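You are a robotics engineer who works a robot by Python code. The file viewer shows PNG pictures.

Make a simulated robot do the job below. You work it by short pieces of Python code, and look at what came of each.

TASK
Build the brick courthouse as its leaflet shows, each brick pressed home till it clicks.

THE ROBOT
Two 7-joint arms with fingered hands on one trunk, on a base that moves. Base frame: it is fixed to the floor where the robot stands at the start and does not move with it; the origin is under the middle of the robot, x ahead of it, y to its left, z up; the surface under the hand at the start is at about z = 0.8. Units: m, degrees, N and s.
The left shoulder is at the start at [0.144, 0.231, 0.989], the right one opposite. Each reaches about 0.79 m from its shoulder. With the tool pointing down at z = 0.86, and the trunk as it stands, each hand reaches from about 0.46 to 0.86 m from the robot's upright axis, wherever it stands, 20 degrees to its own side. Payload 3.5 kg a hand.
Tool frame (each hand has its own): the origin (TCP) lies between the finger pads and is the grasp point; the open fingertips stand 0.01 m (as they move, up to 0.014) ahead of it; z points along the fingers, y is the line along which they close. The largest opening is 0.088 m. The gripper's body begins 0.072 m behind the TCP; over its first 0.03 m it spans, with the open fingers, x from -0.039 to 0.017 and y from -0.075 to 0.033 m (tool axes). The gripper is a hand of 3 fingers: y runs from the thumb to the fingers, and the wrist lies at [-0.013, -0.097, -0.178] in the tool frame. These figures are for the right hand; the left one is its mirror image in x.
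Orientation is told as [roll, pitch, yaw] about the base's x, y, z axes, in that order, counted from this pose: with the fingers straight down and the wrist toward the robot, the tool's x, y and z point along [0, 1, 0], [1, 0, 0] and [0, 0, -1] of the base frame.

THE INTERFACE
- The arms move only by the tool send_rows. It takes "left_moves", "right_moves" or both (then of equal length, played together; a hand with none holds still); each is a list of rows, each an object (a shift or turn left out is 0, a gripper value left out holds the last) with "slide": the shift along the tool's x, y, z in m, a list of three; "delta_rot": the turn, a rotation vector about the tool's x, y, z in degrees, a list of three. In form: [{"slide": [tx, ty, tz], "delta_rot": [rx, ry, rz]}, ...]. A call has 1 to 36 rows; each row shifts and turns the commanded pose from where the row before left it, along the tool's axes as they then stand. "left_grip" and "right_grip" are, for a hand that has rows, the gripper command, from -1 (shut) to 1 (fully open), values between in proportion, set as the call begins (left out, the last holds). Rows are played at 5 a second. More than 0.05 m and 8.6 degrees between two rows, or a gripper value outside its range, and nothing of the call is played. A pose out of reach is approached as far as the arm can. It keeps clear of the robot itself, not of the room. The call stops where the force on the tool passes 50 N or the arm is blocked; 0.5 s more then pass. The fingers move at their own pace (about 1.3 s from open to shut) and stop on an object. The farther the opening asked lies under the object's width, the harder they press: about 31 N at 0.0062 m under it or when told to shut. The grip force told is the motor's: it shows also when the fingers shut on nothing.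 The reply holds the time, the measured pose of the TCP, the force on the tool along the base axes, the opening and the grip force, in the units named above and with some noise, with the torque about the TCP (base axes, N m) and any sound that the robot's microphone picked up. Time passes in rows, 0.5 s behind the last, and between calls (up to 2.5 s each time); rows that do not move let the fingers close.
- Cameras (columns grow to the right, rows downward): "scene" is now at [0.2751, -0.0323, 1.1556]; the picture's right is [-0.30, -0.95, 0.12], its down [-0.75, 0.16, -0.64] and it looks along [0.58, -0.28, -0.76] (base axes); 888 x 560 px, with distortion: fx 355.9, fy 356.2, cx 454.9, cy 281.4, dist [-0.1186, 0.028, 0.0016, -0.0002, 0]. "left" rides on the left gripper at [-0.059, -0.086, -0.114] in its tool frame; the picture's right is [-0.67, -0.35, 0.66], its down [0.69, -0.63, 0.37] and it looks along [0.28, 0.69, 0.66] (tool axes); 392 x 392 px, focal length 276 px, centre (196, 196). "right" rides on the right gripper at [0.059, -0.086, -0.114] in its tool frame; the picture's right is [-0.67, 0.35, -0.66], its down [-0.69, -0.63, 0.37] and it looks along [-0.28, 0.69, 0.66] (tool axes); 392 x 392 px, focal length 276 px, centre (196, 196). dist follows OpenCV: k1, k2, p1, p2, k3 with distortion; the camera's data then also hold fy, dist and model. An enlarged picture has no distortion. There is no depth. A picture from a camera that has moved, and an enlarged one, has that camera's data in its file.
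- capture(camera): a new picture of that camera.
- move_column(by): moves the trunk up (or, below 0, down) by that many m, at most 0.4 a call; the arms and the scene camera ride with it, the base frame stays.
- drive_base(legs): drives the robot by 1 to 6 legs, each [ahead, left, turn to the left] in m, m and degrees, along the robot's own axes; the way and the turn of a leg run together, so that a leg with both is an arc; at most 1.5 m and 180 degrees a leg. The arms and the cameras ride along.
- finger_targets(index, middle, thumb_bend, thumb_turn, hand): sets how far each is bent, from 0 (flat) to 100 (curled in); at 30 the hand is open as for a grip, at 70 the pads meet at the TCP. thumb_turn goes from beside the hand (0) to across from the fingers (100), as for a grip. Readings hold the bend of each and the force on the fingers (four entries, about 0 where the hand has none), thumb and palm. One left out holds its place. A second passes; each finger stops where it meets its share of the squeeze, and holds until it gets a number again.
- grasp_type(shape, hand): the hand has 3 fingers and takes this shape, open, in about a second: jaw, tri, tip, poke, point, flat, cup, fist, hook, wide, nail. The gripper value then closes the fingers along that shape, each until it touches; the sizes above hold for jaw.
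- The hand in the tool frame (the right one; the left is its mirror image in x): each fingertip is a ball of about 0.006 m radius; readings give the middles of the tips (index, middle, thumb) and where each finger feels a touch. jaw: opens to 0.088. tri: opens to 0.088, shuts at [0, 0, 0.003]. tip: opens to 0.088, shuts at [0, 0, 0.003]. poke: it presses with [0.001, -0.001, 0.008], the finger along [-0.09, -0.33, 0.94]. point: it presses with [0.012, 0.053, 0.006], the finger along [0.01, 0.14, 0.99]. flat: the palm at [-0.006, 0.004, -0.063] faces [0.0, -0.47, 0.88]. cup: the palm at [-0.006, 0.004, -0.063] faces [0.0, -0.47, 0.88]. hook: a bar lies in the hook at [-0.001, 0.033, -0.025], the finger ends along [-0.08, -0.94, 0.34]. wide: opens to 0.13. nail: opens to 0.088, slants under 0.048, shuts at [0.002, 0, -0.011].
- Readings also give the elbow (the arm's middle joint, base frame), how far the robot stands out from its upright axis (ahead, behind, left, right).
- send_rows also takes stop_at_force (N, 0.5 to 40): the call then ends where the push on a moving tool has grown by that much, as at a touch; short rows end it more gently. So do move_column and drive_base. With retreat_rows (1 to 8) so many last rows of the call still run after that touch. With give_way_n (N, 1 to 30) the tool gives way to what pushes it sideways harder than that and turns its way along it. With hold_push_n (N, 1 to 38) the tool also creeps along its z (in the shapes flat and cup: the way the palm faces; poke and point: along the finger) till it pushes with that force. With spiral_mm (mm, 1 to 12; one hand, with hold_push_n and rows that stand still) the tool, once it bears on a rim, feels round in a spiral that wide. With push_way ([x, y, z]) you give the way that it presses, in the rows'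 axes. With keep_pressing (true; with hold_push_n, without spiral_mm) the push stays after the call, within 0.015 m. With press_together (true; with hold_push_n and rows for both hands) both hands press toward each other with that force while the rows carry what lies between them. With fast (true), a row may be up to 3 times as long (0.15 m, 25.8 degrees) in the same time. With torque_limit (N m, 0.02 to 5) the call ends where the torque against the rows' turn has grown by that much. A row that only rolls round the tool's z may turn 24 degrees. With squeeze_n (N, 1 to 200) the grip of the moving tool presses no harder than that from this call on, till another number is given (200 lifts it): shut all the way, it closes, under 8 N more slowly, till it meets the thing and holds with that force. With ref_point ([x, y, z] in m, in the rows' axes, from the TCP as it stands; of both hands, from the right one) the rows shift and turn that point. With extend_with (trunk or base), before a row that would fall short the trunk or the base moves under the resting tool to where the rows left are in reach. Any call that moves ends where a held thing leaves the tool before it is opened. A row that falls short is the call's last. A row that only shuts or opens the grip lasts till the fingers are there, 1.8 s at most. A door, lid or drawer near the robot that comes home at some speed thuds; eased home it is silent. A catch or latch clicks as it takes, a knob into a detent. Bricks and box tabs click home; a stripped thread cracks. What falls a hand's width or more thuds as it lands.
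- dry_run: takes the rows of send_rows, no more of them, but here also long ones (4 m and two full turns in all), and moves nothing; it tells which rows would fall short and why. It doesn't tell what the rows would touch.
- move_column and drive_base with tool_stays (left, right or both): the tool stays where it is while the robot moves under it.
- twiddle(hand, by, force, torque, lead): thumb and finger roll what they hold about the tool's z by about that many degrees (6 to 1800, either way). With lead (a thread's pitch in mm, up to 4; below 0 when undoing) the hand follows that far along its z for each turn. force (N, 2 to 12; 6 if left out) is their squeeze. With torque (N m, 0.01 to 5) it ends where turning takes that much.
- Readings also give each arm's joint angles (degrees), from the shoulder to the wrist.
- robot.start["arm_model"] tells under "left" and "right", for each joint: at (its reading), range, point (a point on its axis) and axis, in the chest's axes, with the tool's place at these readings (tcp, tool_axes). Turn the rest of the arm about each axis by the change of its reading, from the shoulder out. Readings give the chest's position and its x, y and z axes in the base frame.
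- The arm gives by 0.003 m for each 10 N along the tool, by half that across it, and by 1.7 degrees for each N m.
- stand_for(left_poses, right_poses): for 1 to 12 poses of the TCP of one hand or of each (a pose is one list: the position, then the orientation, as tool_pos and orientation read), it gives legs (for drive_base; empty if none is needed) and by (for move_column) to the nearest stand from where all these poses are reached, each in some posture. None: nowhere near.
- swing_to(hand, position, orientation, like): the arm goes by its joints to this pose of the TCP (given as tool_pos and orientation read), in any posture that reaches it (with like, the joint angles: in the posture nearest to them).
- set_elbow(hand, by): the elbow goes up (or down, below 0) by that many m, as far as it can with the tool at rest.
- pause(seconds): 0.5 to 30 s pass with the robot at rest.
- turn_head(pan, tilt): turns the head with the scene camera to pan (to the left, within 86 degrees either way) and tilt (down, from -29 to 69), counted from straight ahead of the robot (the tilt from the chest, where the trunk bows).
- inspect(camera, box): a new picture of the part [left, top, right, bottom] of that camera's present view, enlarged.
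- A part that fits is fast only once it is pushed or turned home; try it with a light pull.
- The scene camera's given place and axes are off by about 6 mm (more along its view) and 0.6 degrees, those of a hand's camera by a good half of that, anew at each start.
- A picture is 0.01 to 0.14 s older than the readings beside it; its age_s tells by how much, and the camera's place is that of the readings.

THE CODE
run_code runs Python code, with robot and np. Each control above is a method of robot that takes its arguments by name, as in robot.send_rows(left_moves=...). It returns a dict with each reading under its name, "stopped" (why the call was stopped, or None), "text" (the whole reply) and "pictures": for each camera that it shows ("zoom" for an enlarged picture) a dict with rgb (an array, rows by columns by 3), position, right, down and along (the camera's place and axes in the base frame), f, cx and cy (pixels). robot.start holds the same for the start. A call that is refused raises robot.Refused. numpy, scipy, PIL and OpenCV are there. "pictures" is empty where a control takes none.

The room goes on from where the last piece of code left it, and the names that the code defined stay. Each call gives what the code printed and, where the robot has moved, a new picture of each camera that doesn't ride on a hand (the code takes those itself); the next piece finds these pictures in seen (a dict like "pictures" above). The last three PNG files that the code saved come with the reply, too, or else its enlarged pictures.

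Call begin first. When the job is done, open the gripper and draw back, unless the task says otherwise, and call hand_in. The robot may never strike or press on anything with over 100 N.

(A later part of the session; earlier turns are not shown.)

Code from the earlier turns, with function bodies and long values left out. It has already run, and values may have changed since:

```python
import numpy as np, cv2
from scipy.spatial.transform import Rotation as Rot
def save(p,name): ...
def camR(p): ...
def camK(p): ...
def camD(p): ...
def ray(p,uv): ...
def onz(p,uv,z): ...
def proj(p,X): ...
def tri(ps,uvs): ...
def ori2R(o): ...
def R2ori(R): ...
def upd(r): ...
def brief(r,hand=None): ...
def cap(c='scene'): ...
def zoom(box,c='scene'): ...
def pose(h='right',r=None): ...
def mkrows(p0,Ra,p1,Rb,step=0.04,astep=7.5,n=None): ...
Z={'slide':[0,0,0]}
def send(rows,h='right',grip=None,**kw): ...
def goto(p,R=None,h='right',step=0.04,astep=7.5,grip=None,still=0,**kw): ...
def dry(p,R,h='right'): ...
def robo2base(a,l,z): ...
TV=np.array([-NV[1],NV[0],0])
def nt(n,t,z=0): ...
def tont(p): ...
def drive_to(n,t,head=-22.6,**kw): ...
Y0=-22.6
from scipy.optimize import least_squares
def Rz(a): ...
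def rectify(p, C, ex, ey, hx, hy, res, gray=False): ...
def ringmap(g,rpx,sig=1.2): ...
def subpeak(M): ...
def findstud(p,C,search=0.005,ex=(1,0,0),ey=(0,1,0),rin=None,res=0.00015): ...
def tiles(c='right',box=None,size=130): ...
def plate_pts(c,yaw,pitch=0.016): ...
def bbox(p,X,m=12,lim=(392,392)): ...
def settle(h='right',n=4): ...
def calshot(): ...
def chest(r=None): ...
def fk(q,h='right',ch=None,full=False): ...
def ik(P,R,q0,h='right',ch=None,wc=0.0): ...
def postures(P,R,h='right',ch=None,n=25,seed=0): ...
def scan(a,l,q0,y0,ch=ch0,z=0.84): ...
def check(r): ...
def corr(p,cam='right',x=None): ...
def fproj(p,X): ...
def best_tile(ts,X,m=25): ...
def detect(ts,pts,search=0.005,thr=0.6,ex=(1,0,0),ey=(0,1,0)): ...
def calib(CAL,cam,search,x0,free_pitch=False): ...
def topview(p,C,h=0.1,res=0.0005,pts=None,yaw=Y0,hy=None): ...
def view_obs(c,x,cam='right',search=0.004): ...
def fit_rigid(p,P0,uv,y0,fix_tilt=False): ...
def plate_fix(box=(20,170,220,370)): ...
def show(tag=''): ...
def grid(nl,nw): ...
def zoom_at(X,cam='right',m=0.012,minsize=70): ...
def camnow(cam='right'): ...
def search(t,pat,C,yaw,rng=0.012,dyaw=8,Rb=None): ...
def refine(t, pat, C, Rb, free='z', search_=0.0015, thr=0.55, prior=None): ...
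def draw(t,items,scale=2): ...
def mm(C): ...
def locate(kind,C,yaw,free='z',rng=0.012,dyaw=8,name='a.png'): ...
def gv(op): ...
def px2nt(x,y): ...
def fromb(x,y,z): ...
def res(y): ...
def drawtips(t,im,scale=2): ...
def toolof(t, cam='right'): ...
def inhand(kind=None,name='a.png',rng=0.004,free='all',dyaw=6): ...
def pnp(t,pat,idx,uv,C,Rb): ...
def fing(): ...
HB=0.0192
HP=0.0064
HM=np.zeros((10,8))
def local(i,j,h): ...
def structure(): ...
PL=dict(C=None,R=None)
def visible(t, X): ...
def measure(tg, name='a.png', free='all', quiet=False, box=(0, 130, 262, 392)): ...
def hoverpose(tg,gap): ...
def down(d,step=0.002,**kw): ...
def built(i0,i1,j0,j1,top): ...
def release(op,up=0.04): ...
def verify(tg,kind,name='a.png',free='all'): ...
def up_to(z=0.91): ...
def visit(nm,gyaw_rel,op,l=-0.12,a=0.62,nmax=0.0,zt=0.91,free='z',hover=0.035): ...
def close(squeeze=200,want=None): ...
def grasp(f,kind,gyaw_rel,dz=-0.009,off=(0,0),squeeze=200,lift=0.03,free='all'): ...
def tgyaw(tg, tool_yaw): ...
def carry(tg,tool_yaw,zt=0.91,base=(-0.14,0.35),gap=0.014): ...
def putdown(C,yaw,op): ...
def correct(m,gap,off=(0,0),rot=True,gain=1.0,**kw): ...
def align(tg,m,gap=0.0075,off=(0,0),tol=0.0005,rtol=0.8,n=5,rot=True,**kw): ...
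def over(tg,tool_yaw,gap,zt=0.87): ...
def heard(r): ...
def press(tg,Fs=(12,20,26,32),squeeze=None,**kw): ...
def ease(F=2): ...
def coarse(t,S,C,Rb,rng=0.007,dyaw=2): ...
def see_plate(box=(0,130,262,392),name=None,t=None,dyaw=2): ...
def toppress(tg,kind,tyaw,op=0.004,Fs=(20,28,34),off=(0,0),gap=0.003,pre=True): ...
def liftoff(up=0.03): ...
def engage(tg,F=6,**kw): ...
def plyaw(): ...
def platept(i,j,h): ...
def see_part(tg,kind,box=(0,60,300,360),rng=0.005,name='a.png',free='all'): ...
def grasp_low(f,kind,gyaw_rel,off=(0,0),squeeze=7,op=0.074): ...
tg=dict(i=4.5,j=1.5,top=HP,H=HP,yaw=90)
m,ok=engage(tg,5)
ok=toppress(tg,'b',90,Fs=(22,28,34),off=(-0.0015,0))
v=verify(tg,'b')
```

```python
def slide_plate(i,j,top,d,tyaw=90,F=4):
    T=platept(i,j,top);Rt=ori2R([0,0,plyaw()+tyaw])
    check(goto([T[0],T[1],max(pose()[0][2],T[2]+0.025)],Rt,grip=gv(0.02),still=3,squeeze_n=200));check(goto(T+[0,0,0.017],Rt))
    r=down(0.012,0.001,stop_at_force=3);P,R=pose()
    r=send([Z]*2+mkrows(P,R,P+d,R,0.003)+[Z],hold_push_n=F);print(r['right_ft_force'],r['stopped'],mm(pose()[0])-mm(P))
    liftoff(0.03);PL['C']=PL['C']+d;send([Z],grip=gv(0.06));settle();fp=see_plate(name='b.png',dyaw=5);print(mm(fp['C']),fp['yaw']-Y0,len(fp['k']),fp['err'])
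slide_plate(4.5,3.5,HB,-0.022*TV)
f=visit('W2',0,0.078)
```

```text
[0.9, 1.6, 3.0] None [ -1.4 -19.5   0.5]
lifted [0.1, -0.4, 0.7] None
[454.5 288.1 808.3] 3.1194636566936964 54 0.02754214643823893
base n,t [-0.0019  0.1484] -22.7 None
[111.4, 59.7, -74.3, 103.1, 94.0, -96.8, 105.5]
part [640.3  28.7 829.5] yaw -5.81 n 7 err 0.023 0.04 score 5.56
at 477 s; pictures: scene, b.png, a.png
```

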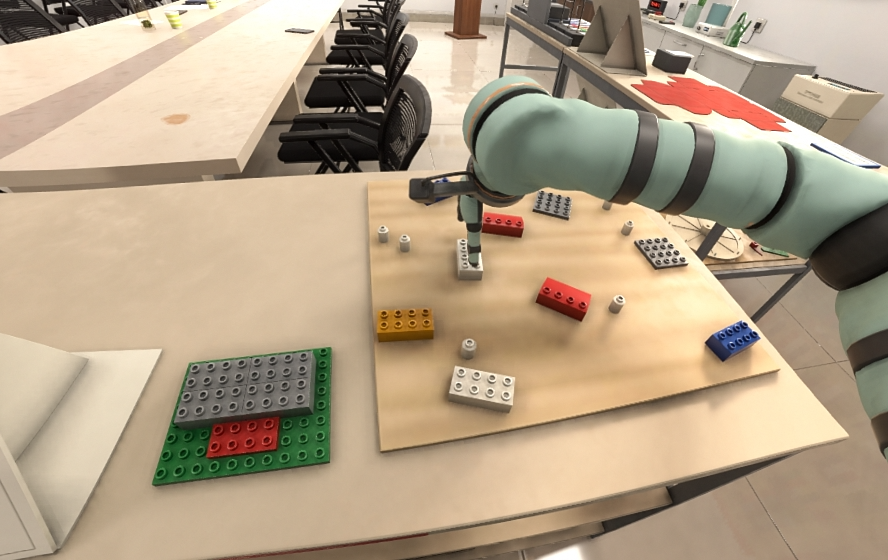

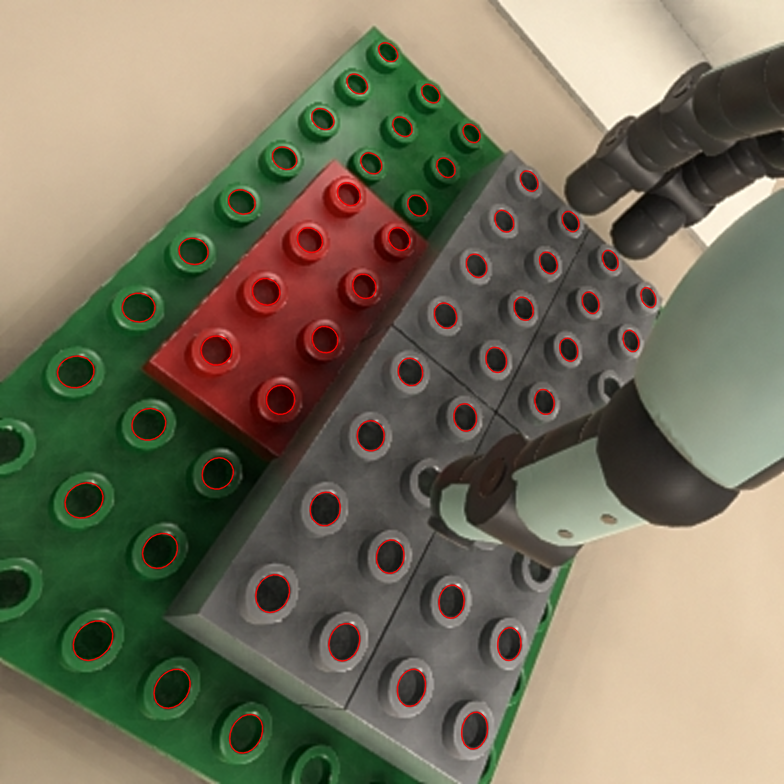

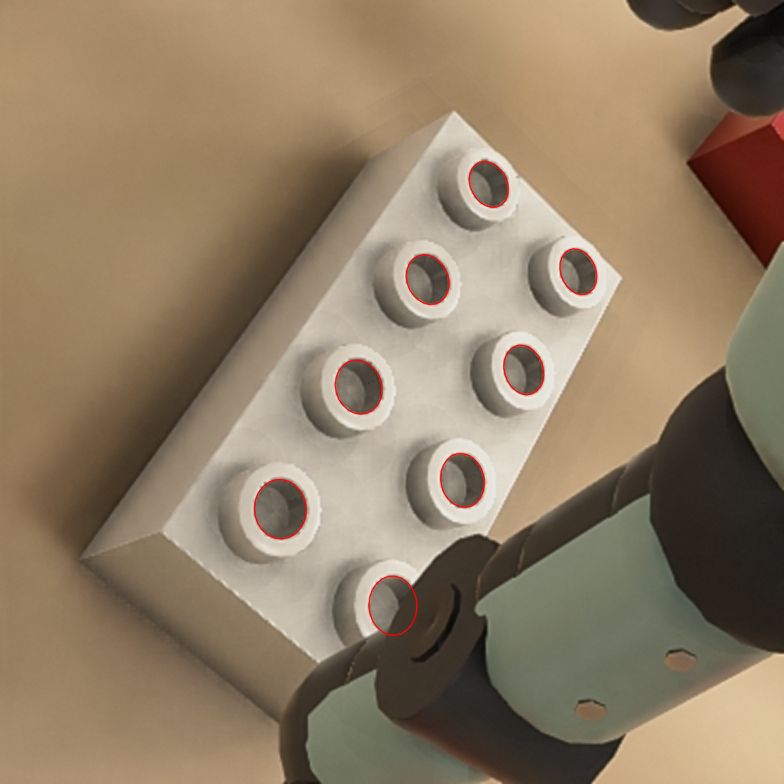

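```python
def place(tg,kind,tyaw,op,off=(0,0),zt=0.92,rect=None,Fs=(24,30,36),gap0=0.03):
    m=carry(tg,tyaw,zt=zt,gap=gap0)
    m=align(tg,m,0.010,off,tol=0.001,n=2)
    m=align(tg,m,0.007,(0.0,0.0))
    m,ok=engage(tg,5)
    if not ok: raise RuntimeError('not engaged')
    ease(1);release(op,0.03)
    v=see_part(dict(tg,top=tg['top']+0.003),kind,box=(0,130,262,392))
    assert np.abs(v['e']).max()<0.0013
    finish(tg,kind,tyaw,rect,Fs)
def finish(tg,kind,tyaw,rect,Fs=(24,30,36),off=(0,0)):
    ok=toppress(tg,kind,tyaw,Fs=Fs,off=off)
    liftoff(0.03);r=send([Z],grip=gv(0.06))
    if ok: built(*rect,tg['top'])
    v=verify(tg,kind);save(zoom([345,200,525,350]),'b.png');print('CLICKED' if ok else 'NO CLICK')
    return ok
fh=grasp(f,'b',0,squeeze=12,dz=-0.006)
assert len(fh['k'])>=4
tg=dict(i=2.5,j=5.5,top=2*HB,H=HB,yaw=90)
place(tg,'b',90,0.078,rect=(1,4,5,6))
```

```text
part [642.   28.2 828.8] yaw -5.9 n 7 err 0.023 0.05 score 5.44
at [642.   28.2 823.1] want [642.   28.2 822.8]
closed 0 0.0573 11.9 [0.0, 0.3, 0.4]
   tips [[8.1, 35.0, 3.0], [-8.1, 35.0, 3.2], [0.5, -36.4, 1.8]] forces [5.7, 6.4, 0.0, 0.0, 12.0, 0.0] open 0.0571 gf 11.4 ['right_touch: [[0.008, 0.0316, 0.0026], [-0.0083, 0.032, 0.0034], [0.0, -0.0326, 0.0016]]']
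in hand c [-0.22  1.76 -6.07] tilt [ 0.06 -0.89] yaw -5.9 n 7 err 0.007 0.02
base n,t [-0.1369  0.345 ] -22.5 None
[100.3, 42.2, -49.6, 73.2, 133.1, -96.3, -12.3]
err n,t,z [ 0.83  0.02 30.17] rot [-0.21 -0.29 -0.05] | hand c [-0.2  1.6 -6. ] | studs 35/7 fit 0.024/0.010 plate [454.5 288.6 809. ] 3.11 F [0.3, -0.2, 0.1]
err n,t,z [-1.3  -0.7  10.23] rot [-0.28  0.21 -0.09] | hand c [-0.1  1.4 -6.1] | studs 31/7 fit 0.030/0.012 plate [455.3 288.9 808.3] 3.21 F [-0.4, -0.1, -0.2]
err n,t,z [-0.31  0.08  9.97] rot [ 0.26  0.18 -0.08] | hand c [-0.2  1.5 -6. ] | studs 31/7 fit 0.026/0.010 plate [453.9 289.1 808.9] 3.18 F [0.0, 0.5, -0.1]
err n,t,z [-0.16 -0.    6.92] rot [ 0.11 -0.24 -0.02] | hand c [-0.1  1.5 -6.1] | studs 31/7 fit 0.028/0.010 plate [455.1 289.6 809.1] 3.10 F [-0.5, 1.0, 0.2]
touch True [0.5, -0.3, 2.2] None
push [1.1, -0.7, 5.4] None
err n,t,z [0.05 0.83 4.12] rot [-0.55 -0.48  0.14] | hand c [-0.4  1.7 -6.6] | studs 30/7 fit 0.030/0.012 plate [454.9 289.3 808.2] 3.10 F [1.1, -0.7, 5.4]
Traceback (most recent call last):
  File "code87", line 20, in <module>
    place(tg,'b',90,0.078,rect=(1,4,5,6))
    ~~~~~^^^^^^^^^^^^^^^^^^^^^^^^^^^^^^^^
  File "code87", line 6, in place
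    if not ok: raise RuntimeError('not engaged')
               ^^^^^^^^^^^^^^^^^^^^^^^^^^^^^^^^^
RuntimeError: not engaged
at 501 s; pictures: scene, a.png
```

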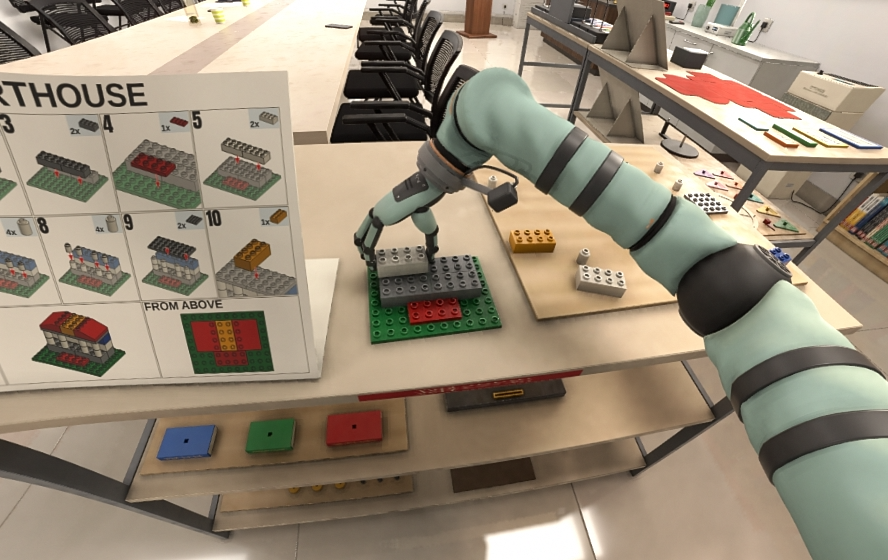

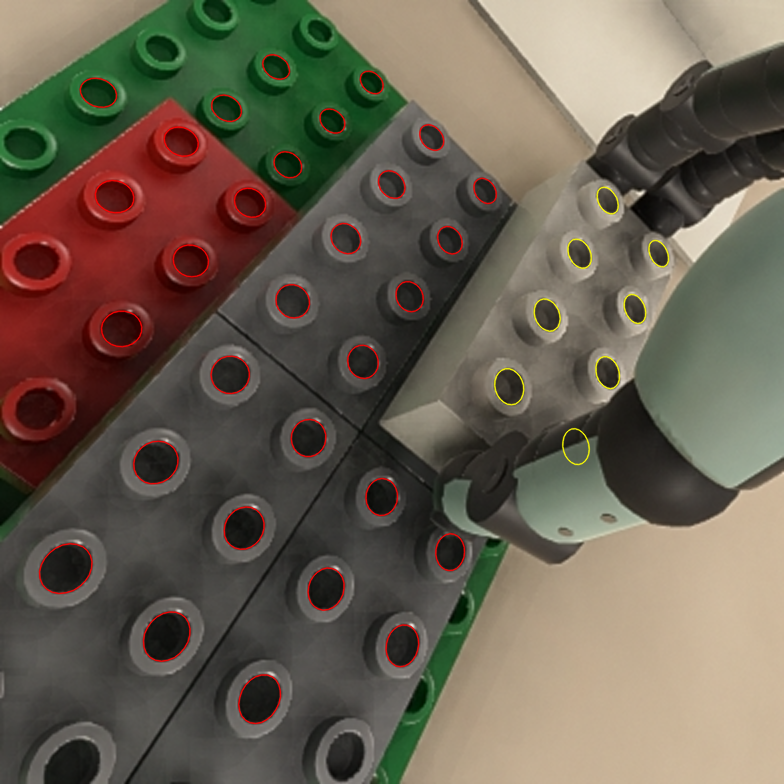

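```python
def engage(tg,F=5,tries=5,**kw):
    for k in range(tries):
        r=down(0.007 if k==0 else 0.005,0.001,stop_at_force=3);print('touch',r['stopped'] is not None,r['right_ft_force'],heard(r))
        r=send([Z]*4,hold_push_n=F);m=measure(tg,**kw)
        if m['e'][2]<0.0037 and np.abs(m['e'][:2]).max()<0.0009: return m,True
        if m['e'][2]>0.006 or np.abs(m['e'][:2]).max()>0.003: return m,False
        m=realign(tg,m,**kw)
    return m,False
def realign(tg,m,**kw):
    P,R=pose();send(mkrows(P,R,P+[0,0,0.003],R,0.003));settle();m=measure(tg,**kw)
    return align(tg,m,0.0056,(0,0),tol=0.00035,rot=np.abs(m['er']).max()>0.9,rtol=0.9,n=4,**kw)
def settle_in(tg,kind,tyaw,op,rect,Fs=(24,30,36)):
    m,ok=engage(tg,5)
    if not ok: raise RuntimeError('not engaged')
    ease(1);release(op,0.03)
    v=see_part(dict(tg,top=tg['top']+0.003),kind,box=(0,130,262,392))
    assert np.abs(v['e']).max()<0.0013
    return finish(tg,kind,tyaw,rect,Fs)
def place(tg,kind,tyaw,op,off=(0,0),zt=0.92,rect=None,Fs=(24,30,36),gap0=0.03):
    m=carry(tg,tyaw,zt=zt,gap=gap0)
    m=align(tg,m,0.010,off,tol=0.001,n=2)
    m=align(tg,m,0.0062,(0.0,0.0),tol=0.0004)
    return settle_in(tg,kind,tyaw,op,rect,Fs)
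m=measure(tg);m=realign(tg,m)
settle_in(tg,'b',90,0.078,(1,4,5,6))
```

```text
err n,t,z [0.01 0.8  4.15] rot [-0.56 -0.4   0.16] | hand c [-0.4  1.7 -6.6] | studs 30/7 fit 0.028/0.007 plate [454.9 289.3 808.2] 3.10 F [1.1, -0.7, 5.4]
err n,t,z [-0.07 -0.25  3.78] rot [-0.32 -0.57 -0.2 ] | hand c [ 0.6  1.3 -6.1] | studs 29/7 fit 0.029/0.004 plate [453.  290.8 809.6] 1.92 F [-0.2, 0.5, -1.6]
err n,t,z [-0.   -0.41  7.08] rot [-0.07 -0.22 -0.02] | hand c [-0.1  1.4 -6.2] | studs 31/7 fit 0.034/0.012 plate [454.3 291.2 809.6] 2.74 F [0.0, -0.1, -0.9]
err n,t,z [0.21 0.59 5.01] rot [ 0.01 -0.23 -0.01] | hand c [-0.2  1.5 -6.1] | studs 30/7 fit 0.026/0.009 plate [454.1 290.  808.9] 2.70 F [0.4, -0.1, -0.5]
err n,t,z [ 0.63 -0.09  5.81] rot [-0.16 -0.38  0.98] | hand c [-0.7  1.4 -6.3] | studs 30/7 fit 0.028/0.010 plate [454.8 290.7 809. ] 2.70 F [0.1, -0.2, -0.5]
err n,t,z [-0.84  0.14  6.05] rot [-0.03 -0.21  0.08] | hand c [-0.2  1.4 -6.2] | studs 31/7 fit 0.024/0.010 plate [453.9 289.7 809.7] 2.70 F [-0.1, -0.2, 0.0]
touch True [0.2, -0.1, 1.5] None
err n,t,z [-0.02 -0.19  3.61] rot [-0.24 -0.51 -0.17] | hand c [-0.3  1.4 -6.7] | studs 30/7 fit 0.027/0.011 plate [453.6 289.9 809.4] 3.02 F [1.3, -0.6, 6.2]
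eased [1.1, -0.3, 1.1] None
F before release [-0.4, -0.7, 1.4]
opened 0.0772 [0.6, 0.5, -0.8] None
lifted [0.0, 0.0, 0.2] None
part err [-0.24 -0.04  0.5 ] rot [-0.06 -0.41  0.01] studs 34/7 fit 0.043/0.004 plate [452.4 290.2 809.6] 2.95 tcp rel [-0.4 -1.1 23.5] F [0.0, 0.0, 0.2]
touch at 12.999989417900593 [0.5, -0.4, 1.8] True
press 24 [2.2, 0.6, 23.9] [481.9 325.  857.9] None HEARD click
   tips [[6.8, 6.8, 2.7], [-6.9, 6.9, 3.4], [-0.2, -9.4, 1.6]] forces [13.5, 5.2, 0.0, 0.0, 4.3, 0.0] open 0.0039 gf 0.1 ['right_touch: [[0.0047, 0.0084, 0.0084], [-0.0101, 0.0052, 0.0087], [-0.0036, -0.0099, 0.009]]']
lifted [0.1, 1.0, 0.3] None
seat err [-0.08  0.06 -0.02] rot [-0.18 -0.14 -0.01] studs 42/7 fit 0.052/0.006 plate [454.  291.5 808.8] 2.93
CLICKED
at 524 s; pictures: scene, a.png, b.png
```

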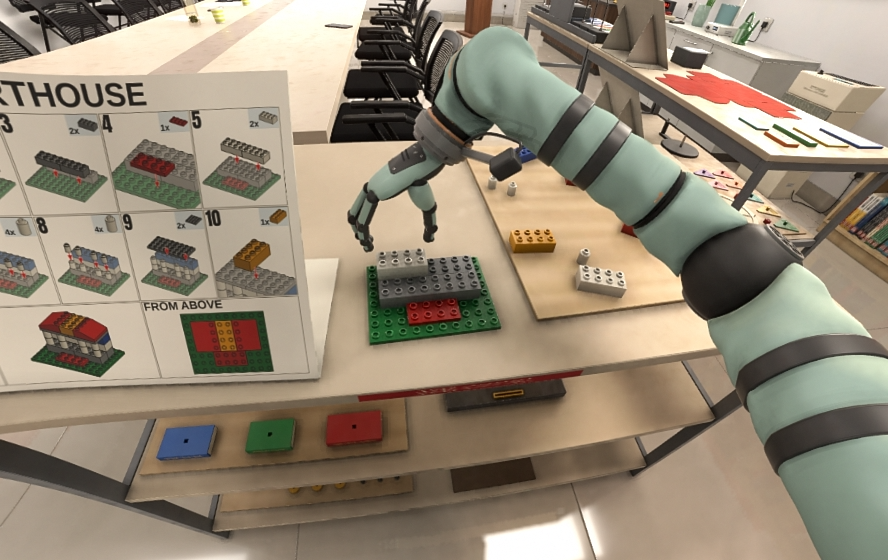

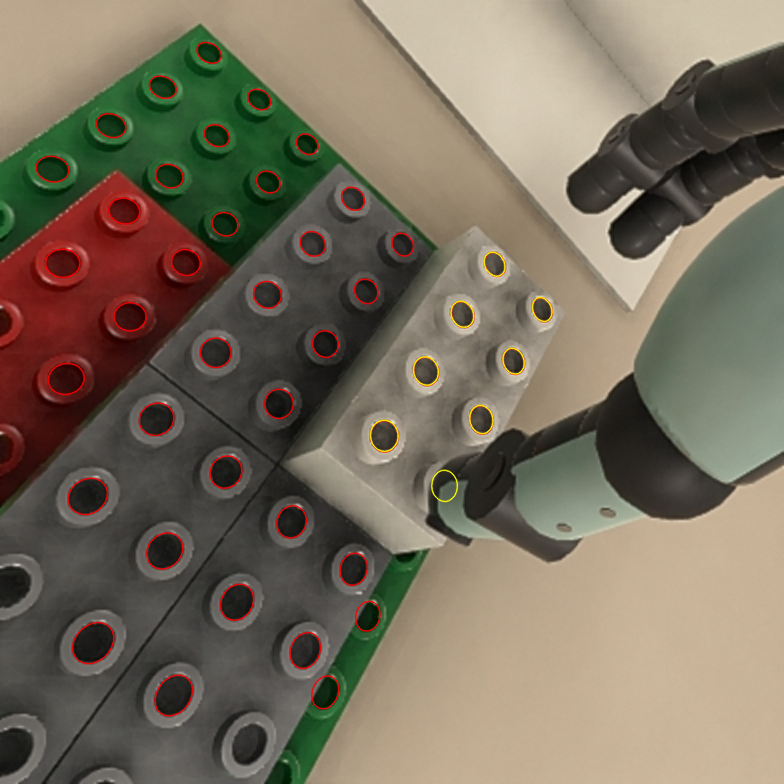

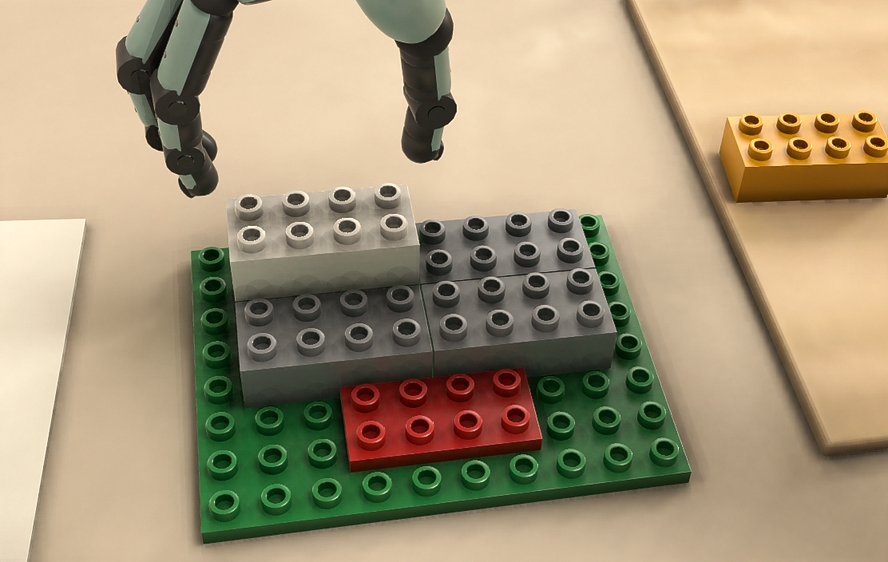

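```python
def fit_levels(ts):
    S=structure();lv=np.unique(S[:,2]);data=[]
    for t in ts:
        fp=see_plate(t=t);Sv=fp['S'];d=detect([t],Sv@fp['R'].T+fp['C'],0.001,0.7,fp['R'][:,0],fp['R'][:,1]);k=[a for a,_,_ in d]
        data.append((t,fp,Sv[k],fproj(t,[Y for _,Y,_ in d])))
    def res(x):
        o=[]
        for n,(t,fp,Sv,uv) in enumerate(data):
            y=x[len(lv)-1+6*n:][:6];Q=Sv.copy();Q[:,2]+=np.r_[0,x[:len(lv)-1]][np.searchsorted(lv,Sv[:,2])]/1000
            P=Q@(Rot.from_rotvec(np.radians(y[3:])).as_matrix()@fp['R']).T+fp['C']+y[:3]/1000
            o.append(((fproj(t,P)-uv)*((P-t['position'])@t['along'])[:,None]*1000).ravel())
        return np.concatenate(o)
    s=least_squares(res,np.zeros(len(lv)-1+6*len(ts)),loss='soft_l1',f_scale=0.05);print(lv*1000+np.r_[0,s.x[:len(lv)-1]],np.median(np.abs(s.fun)))
fit_levels([corr(zoom((0,130,262,392),'right'))])
f=visit('W1',-90,0.05)
```

```text
[ 0.      6.2414 18.7839 37.8359] 0.03327168617225962
base n,t [-0.1778  0.1712] -22.7 None
[117.8, 58.6, -81.3, 106.0, 100.7, -106.7, 128.6]
part [445.   50.9 828.6] yaw 70.97 n 6 err 0.026 0.23 score 4.54
at 531 s; pictures: scene, a.png
```

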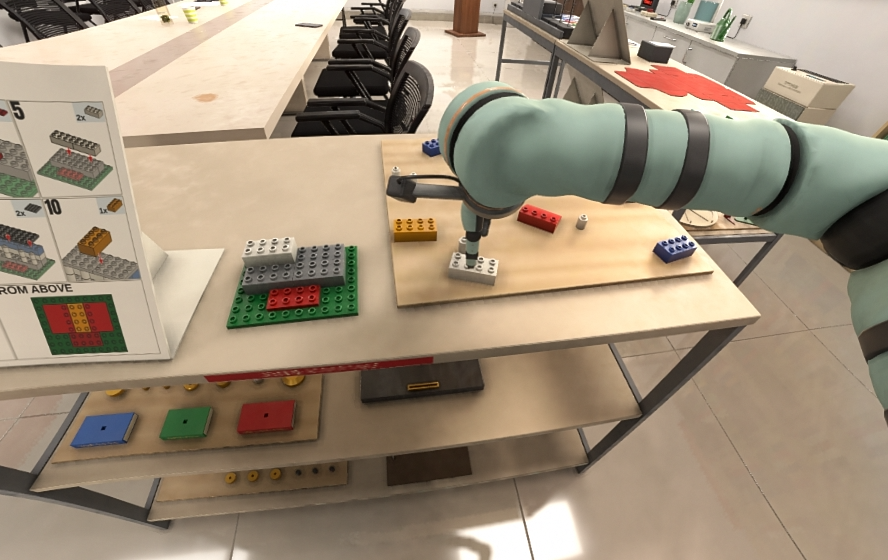

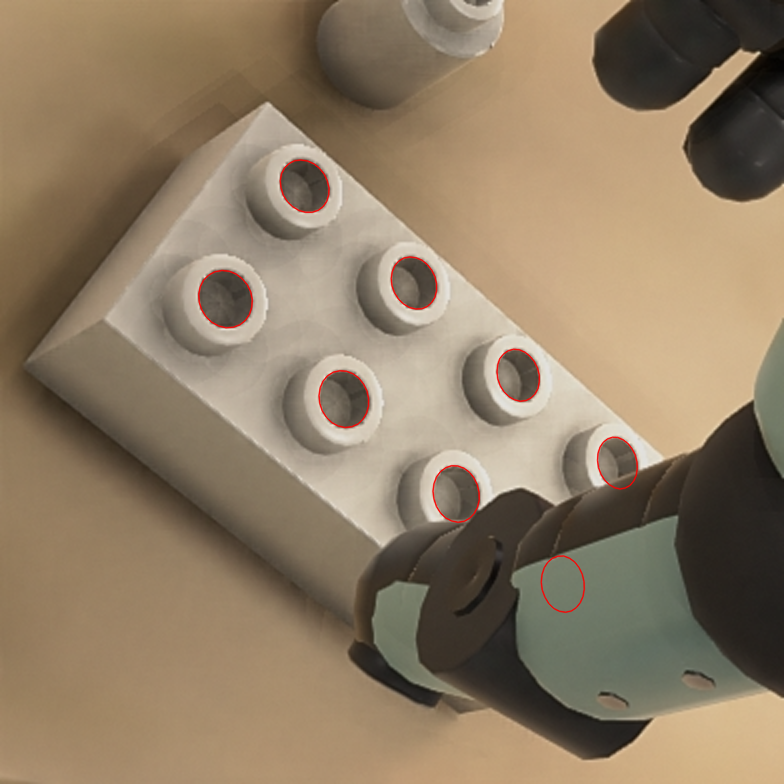

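```python
HM[:]=np.where(HM>0.01,np.round(HM/0.0192)*0.0189,np.where(HM>0,0.0063,0));HB=0.0189;HP=0.0063
import inspect as _i
def see_plate(box=(0,130,262,392),name=None,t=None,dyaw=2):
    t=t or corr(zoom(box,'right'));S=structure();S=S[visible(t,S)]
    s,C,R=coarse(t,S,PL['C'],PL['R'],dyaw=dyaw)
    f=refine(t,S,C,R,'all',0.0018,0.62,prior=[0.02,0.02,0.02,0.3,0.3,0.1])
    f=refine(t,S,f['C'],f['R'],'all',0.001,0.6,prior=[0.001,0.001,0.001,0.1,0.1,0.01])
    f['t']=t;f['S']=S
    if len(f['k'])>=8 and f['err']<0.1: PL.update(C=np.array([f['C'][0],f['C'][1],0.8088]),R=Rz(f['yaw']))
    if name: save(draw(t,[(S[f['k']],f['C'],f['R'],(255,0,0))]),name)
    return f
send([Z],grip=gv(0.045))
fh=grasp(f,'b',-90,squeeze=12,dz=-0.006,off=(-0.005,0))
assert len(fh['k'])>=4
tg=dict(i=6.5,j=5.5,top=2*HB,H=HB,yaw=90)
place(tg,'b',0,0.046,off=(0,-0.0025),rect=(5,8,5,6))
```

```text
part [443.7  50.2 829.6] yaw 70.9 n 7 err 0.015 0.07 score 5.49
at [443.5  45.  823.9] want [442.1  45.5 823.6]
closed 0 0.0269 11.8 [0.1, 1.0, 0.8]
   tips [[6.6, 18.3, 3.3], [-8.4, 18.4, 3.1], [-0.4, -21.4, 1.5]] forces [5.9, 5.7, 0.1, 0.0, 11.5, 0.0] open 0.0267 gf 11.7 ['right_touch: [[0.007, 0.0146, 0.0031], [-0.0078, 0.0136, 0.0034], [0.0005, -0.0174, 0.0028]]']
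in hand c [ 6.64  0.6  -4.91] tilt [0.93 0.43] yaw 70.61 n 6 err 0.011 0.03
base n,t [-0.1417  0.3555] -22.8 None
[110.7, 59.5, -71.6, 105.3, 93.4, -93.6, 98.9]
err n,t,z [-0.07  5.35 28.66] rot [0.66 0.52 0.58] | hand c [ 6.4  0.7 -4.8] | studs 31/6 fit 0.042/0.010 plate [454.7 287.5 809.4] 2.90 F [-0.6, 0.2, 0.2]
err n,t,z [ 0.9  -2.03 10.8 ] rot [ 0.4  -0.37  0.07] | hand c [ 6.3  0.7 -4.8] | studs 25/6 fit 0.041/0.007 plate [453.8 288.4 810.3] 2.99 F [-0.5, -0.5, 0.1]
err n,t,z [ 0.33 -0.09  6.04] rot [ 0.34 -0.17 -0.44] | hand c [ 6.3  0.7 -4.8] | studs 25/6 fit 0.040/0.008 plate [453.8 288.2 809.5] 2.89 F [0.3, -0.3, -1.6]
touch True [-0.8, -1.2, 1.5] None
err n,t,z [-0.02  0.02  3.73] rot [-0.06 -0.13 -0.07] | hand c [ 6.3  0.7 -5.3] | studs 24/6 fit 0.043/0.010 plate [453.8 289.2 809.1] 3.07 F [-0.6, -0.6, 3.7]
err n,t,z [-0.06  0.05  3.78] rot [ 0.03 -0.17 -0.06] | hand c [ 6.3  0.4 -4.9] | studs 24/6 fit 0.039/0.007 plate [453.6 290.5 810.1] 3.01 F [-0.2, -0.5, -1.4]
err n,t,z [-0.06  0.01  3.77] rot [ 0.03 -0.29 -0.09] | hand c [ 6.4  0.4 -4.8] | studs 25/6 fit 0.041/0.013 plate [454.7 288.7 811.3] 2.72 F [0.2, 0.1, -1.9]
touch True [0.9, -1.2, 1.7] None
err n,t,z [-0.11  0.06  3.8 ] rot [ 0.11 -0.58 -0.07] | hand c [ 6.3  0.3 -5.8] | studs 24/6 fit 0.040/0.010 plate [454.7 291.2 808.1] 3.09 F [1.0, -0.8, 4.8]
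err n,t,z [-0.11  0.02  3.82] rot [ 0.08 -0.62 -0.08] | hand c [ 6.3  0.1 -5.1] | studs 24/6 fit 0.040/0.013 plate [454.3 289.9 809.2] 3.01 F [0.4, -0.3, -0.8]
err n,t,z [-0.06  0.01  3.79] rot [ 0.11 -0.76 -0.08] | hand c [ 6.8  0.2 -4.9] | studs 24/6 fit 0.036/0.010 plate [454.1 289.9 809.9] 2.70 F [0.1, 0.2, -1.2]
touch True [1.2, -0.4, 1.5] None
err n,t,z [-0.05  0.02  3.76] rot [ 0.09 -0.73 -0.04] | hand c [ 6.6  0.3 -5.7] | studs 24/6 fit 0.047/0.009 plate [453.5 290.7 809.7] 2.68 F [1.1, 0.0, 5.4]
err n,t,z [-0.11  0.    3.84] rot [ 0.11 -0.85 -0.11] | hand c [ 6.6  0.2 -5.2] | studs 24/6 fit 0.041/0.011 plate [456.8 290.  810.5] 2.78 F [-0.3, 0.5, -1.0]
err n,t,z [-0.09 -0.01  3.82] rot [ 0.09 -0.96 -0.13] | hand c [ 6.9  0.3 -4.9] | studs 24/6 fit 0.050/0.010 plate [454.4 289.2 810.4] 2.72 F [-0.5, -0.6, -2.0]
touch True [-0.2, 0.7, -0.1] None
err n,t,z [-0.05  0.02  3.72] rot [ 0.13 -0.7  -0.07] | hand c [ 6.6  0.5 -5.7] | studs 24/6 fit 0.048/0.009 plate [455.4 289.4 809. ] 3.07 F [0.9, -0.1, 5.1]
err n,t,z [-0.03  0.05  3.73] rot [ 0.17 -0.78 -0.04] | hand c [ 6.6  0.5 -5. ] | studs 24/6 fit 0.041/0.009 plate [455.  290.1 810.1] 3.07 F [-1.2, 0.3, -0.4]
err n,t,z [-0.04  0.01  3.63] rot [ 0.18 -0.62 -0.1 ] | hand c [ 6.7  0.5 -4.9] | studs 25/6 fit 0.044/0.009 plate [455.1 289.9 809.9] 3.11 F [0.2, -1.1, -0.9]
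touch True [-0.2, -1.0, 1.9] None
err n,t,z [-0.02  0.01  3.65] rot [ 0.13 -0.63 -0.08] | hand c [ 6.8  0.6 -5.6] | studs 24/6 fit 0.049/0.008 plate [454.6 290.5 808.9] 3.25 F [1.0, -0.8, 5.9]
eased [-0.1, 0.0, 1.0] None
F before release [0.7, 1.1, 1.0]
opened 0.0449 [-0.3, -0.1, 1.0] None
lifted [-0.5, -0.3, 0.1] None
part err [-0.31 -0.06  0.68] rot [ 0.21 -0.72 -0.01] studs 26/7 fit 0.038/0.006 plate [454.9 290.3 809. ] 3.07 tcp rel [-1.  -6.7 24.8] F [-0.5, -0.3, 0.1]
touch at 12.371265175027846 [0.6, -0.9, 2.4] True
press 24 [0.2, -0.1, 22.6] [487.8 260.2 858.9] None HEARD click
   tips [[6.8, 7.8, 2.7], [-7.1, 8.2, 3.1], [0.3, -7.8, 2.6]] forces [8.9, 0.9, 0.0, 0.1, 13.2, 0.1] open 0.0045 gf 0.0 ['right_touch: [[0.0057, 0.009, 0.0096], [-0.0113, 0.0072, 0.0088], [-0.0026, -0.01, 0.0087]]']
lifted [0.1, -0.4, -1.2] None
seat err [ 0.11 -0.03  0.07] rot [-0.17  0.08 -0.06] studs 33/7 fit 0.046/0.004 plate [454.9 290.  808.7] 3.04
CLICKED
at 587 s; pictures: scene, a.png, b.png
```

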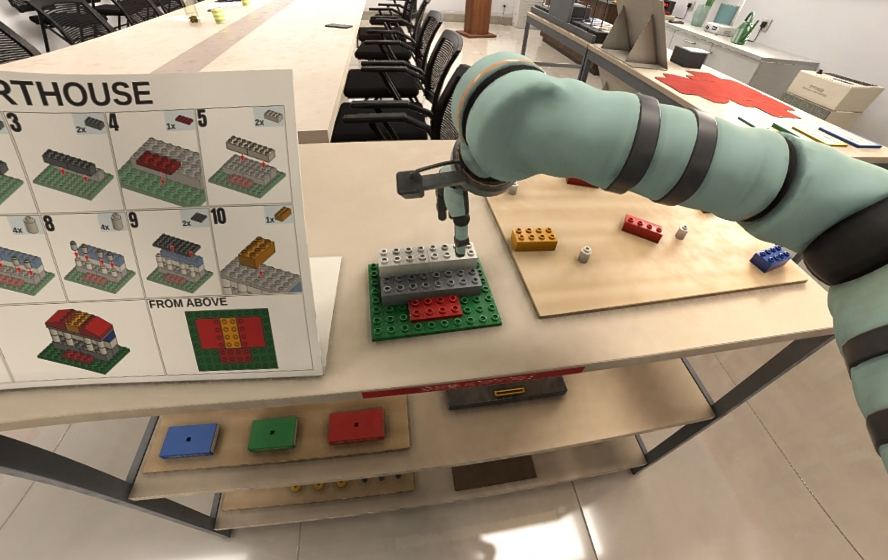

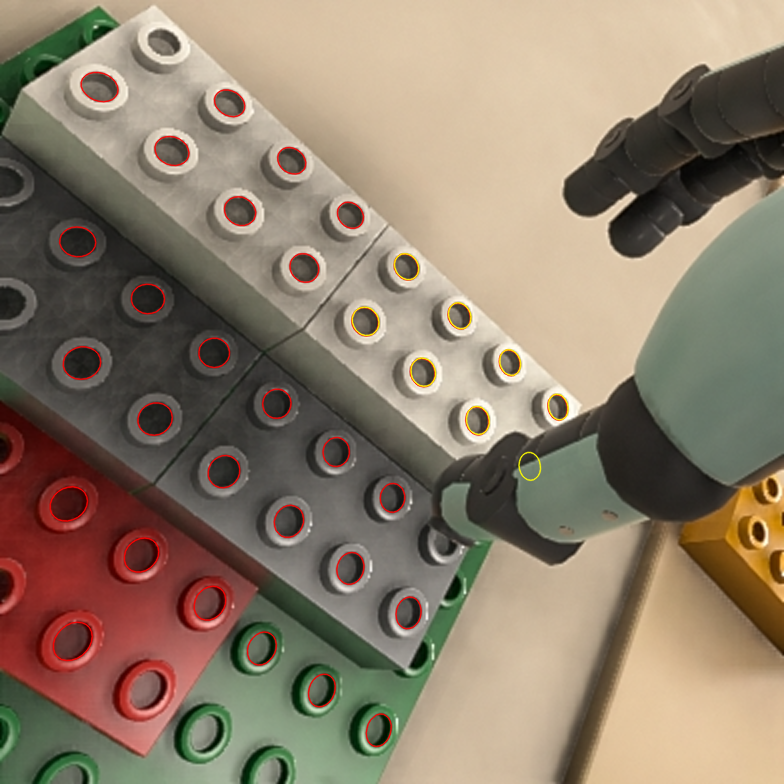

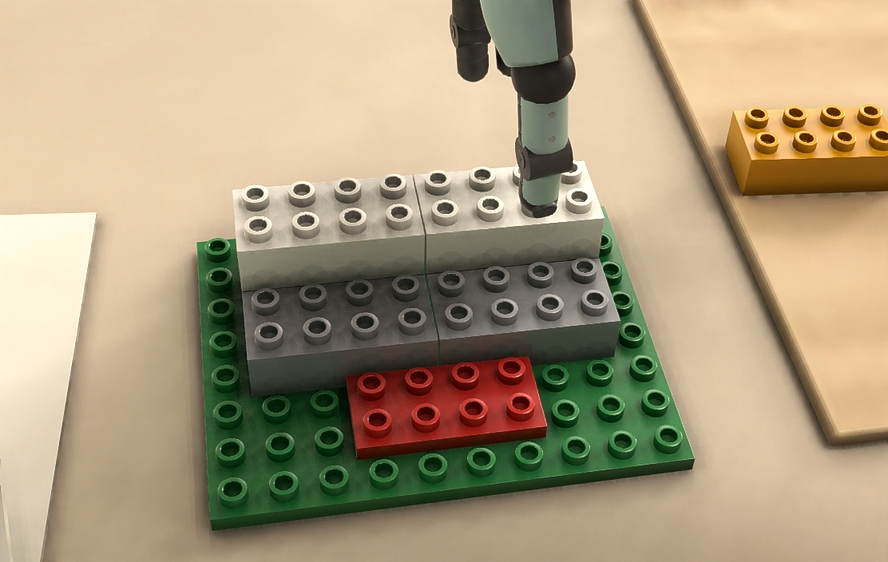

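```python
def engage(tg,F=5,tries=5,**kw):
    for k in range(tries):
        r=down(0.007 if k==0 else 0.005,0.001,stop_at_force=3);print('touch',r['stopped'] is not None,r['right_ft_force'],heard(r))
        r=send([Z]*4,hold_push_n=F);m=measure(tg,**kw);lat=np.abs(m['e'][:2]).max()
        if (m['e'][2]<0.0041 and lat<0.00045) or (m['e'][2]<0.0035 and lat<0.0009): return m,True
        if m['e'][2]>0.006 or lat>0.003: return m,False
        m=realign(tg,m,**kw)
    return m,False
def settle_in(tg,kind,tyaw,op,rect,Fs=(24,30,36)):
    m,ok=engage(tg,5)
    if not ok: raise RuntimeError('not engaged')
    ease(1);release(op,0.03)
    v=see_part(dict(tg,top=tg['top']+0.0034),kind,box=(0,130,262,392))
    assert np.abs(v['e']).max()<0.0013
    return finish(tg,kind,tyaw,rect,Fs)
up_to(0.93);check(goto(robo2base(0.61,-0.14,0.93),[0,0,Y0+45]))
f=visit('B2',180,0.078,l=-0.05,zt=0.93)
fh=grasp(f,'b',180,squeeze=12,dz=-0.006)
assert len(fh['k'])>=4
```

```text
base n,t [-0.1466 -0.2278] -21.8 None
[97.0, 44.9, -47.0, 73.1, 141.2, -105.3, -20.6]
part [ 461.2 -285.7  829.5] yaw -75.67 n 8 err 0.024 0.06 score 6.48
part [ 461.9 -284.5  829.1] yaw -75.83 n 7 err 0.027 0.05 score 5.57
at [ 461.9 -284.8  821.7] want [ 461.9 -284.5  823.1]
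closed 2 0.0618 12.3 [0.7, -0.8, -0.2]
   tips [[7.3, 31.4, 4.0], [-7.1, 33.3, 3.1], [-1.0, -38.3, 2.5]] forces [5.9, 4.1, 0.1, 0.0, 10.0, 0.0] open 0.0618 gf 11.7 ['right_touch: [[0.0069, 0.0292, 0.0042], [-0.0069, 0.0284, 0.0027], [-0.0013, -0.0346, 0.0006]]']
in hand c [ 0.88 -1.33 -7.02] tilt [-0.84  0.42] yaw -75.02 n 7 err 0.014 0.03
at 605 s; pictures: scene, a.png
```

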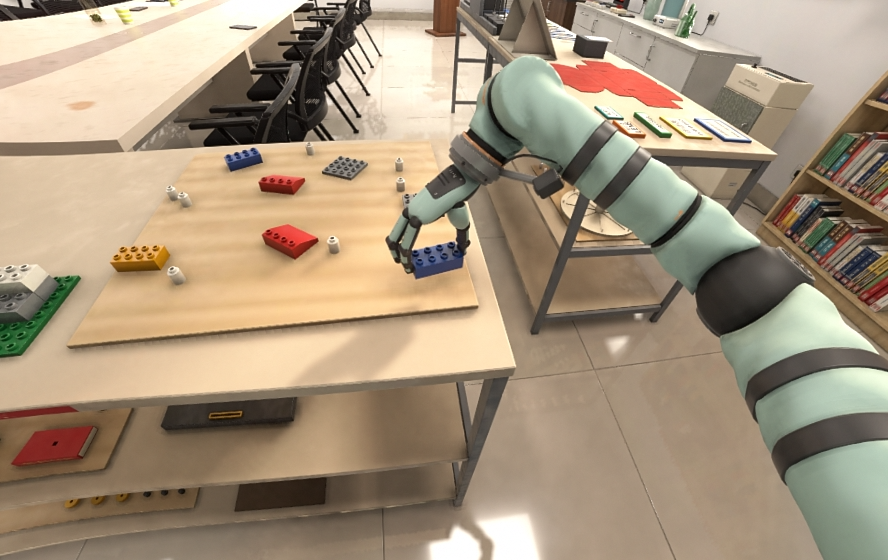

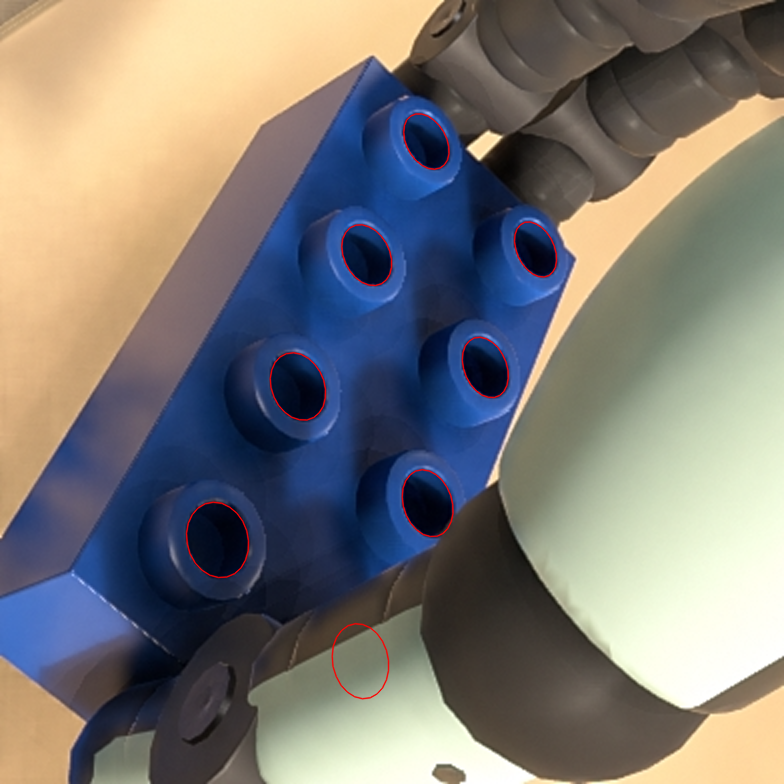

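```python
tg=dict(i=2.5,j=5.5,top=3*HB,H=HB,yaw=90)
place(tg,'b',90,0.078,rect=(1,4,5,6),zt=0.93)
```

```text
base n,t [-0.1439  0.3356] -21.2 None
[102.1, 41.5, -48.4, 70.3, 134.0, -98.6, -9.6]
err n,t,z [-0.42 -2.94 30.95] rot [-0.11  0.77 -0.62] | hand c [ 0.9 -1.7 -7.2] | studs 32/7 fit 0.048/0.014 plate [456.  292.3 810.4] 3.06 F [-0.6, -0.4, 0.1]
err n,t,z [ 0.05 -0.68  9.74] rot [-0.14 -0.    0.9 ] | hand c [ 0.6 -1.7 -7.3] | studs 31/7 fit 0.056/0.014 plate [454.5 292.  808.8] 3.05 F [0.3, 0.3, 0.0]
err n,t,z [-0.4   0.68  9.75] rot [-0.18  0.07 -0.1 ] | hand c [ 0.6 -1.6 -7.2] | studs 31/7 fit 0.044/0.015 plate [455.2 291.2 808.9] 2.94 F [0.7, 0.6, -0.7]
err n,t,z [-0.34  0.89  5.99] rot [ 0.29  0.06 -0.08] | hand c [ 0.6 -1.6 -7.3] | studs 31/7 fit 0.040/0.013 plate [454.6 292.1 810.1] 3.06 F [-0.6, -0.3, -0.5]
err n,t,z [-0.56 -0.53  6.6 ] rot [-0.31  0.2  -0.08] | hand c [ 0.6 -1.7 -7.3] | studs 32/7 fit 0.050/0.013 plate [454.4 292.  808.8] 3.10 F [0.2, 0.1, -0.5]
err n,t,z [ 0.71 -0.23  5.5 ] rot [ 0.5  -0.82 -1.06] | hand c [ 0.8 -1.6 -7. ] | studs 31/7 fit 0.049/0.018 plate [453.8 290.9 808.9] 3.04 F [0.4, 0.1, 0.8]
err n,t,z [ 0.46 -0.43  7.35] rot [-0.26  0.1   1.62] | hand c [ 0.1 -1.8 -7.2] | studs 31/7 fit 0.051/0.016 plate [454.8 291.1 809.8] 2.98 F [0.6, 0.7, -0.5]
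err n,t,z [0.47 0.75 5.59] rot [ 0.27 -0.37  0.01] | hand c [ 0.6 -1.9 -7. ] | studs 30/7 fit 0.049/0.019 plate [455.8 292.8 808.7] 3.10 F [-0.6, -0.1, 0.7]
touch True [-0.6, -0.6, 1.6] None
err n,t,z [0.15 0.1  3.72] rot [ 0.07 -0.42 -0.13] | hand c [ 0.4 -2.1 -7.9] | studs 32/7 fit 0.052/0.020 plate [453.3 292.4 809.9] 2.94 F [2.0, -0.8, 3.5]
eased [0.3, -0.4, 0.9] None
F before release [0.4, -0.6, 2.2]
opened 0.0777 [-0.3, 0.5, 0.2] None
lifted [-0.9, 0.8, -0.7] None
part err [-0.2 -0.1  0.6] rot [ 0.05 -0.48 -0.07] studs 30/7 fit 0.047/0.009 plate [453.6 292.4 810.2] 2.96 tcp rel [ 0.9  2.4 21.1] F [-0.9, 0.8, -0.7]
touch at 13.467538959937354 [-0.6, 0.9, 1.0] True
press 24 [-1.6, 0.6, 22.2] [483.  328.2 877.4] None HEARD click
   tips [[6.8, 6.2, 2.3], [-7.7, 7.2, 2.6], [-0.5, -8.7, 1.9]] forces [9.4, 7.0, 0.1, 0.0, 6.5, 0.0] open 0.0055 gf 0.0 ['right_touch: [[0.005, 0.0081, 0.0091], [-0.0112, 0.0059, 0.0087], [-0.0033, -0.0091, 0.0085]]']
lifted [0.4, -0.3, -0.3] None
seat err [-0.02 -0.01  0.15] rot [ 0.15 -0.25  0.06] studs 37/7 fit 0.047/0.002 plate [455.8 292.6 809.8] 2.83
CLICKED
at 640 s; pictures: scene, a.png, b.png
```

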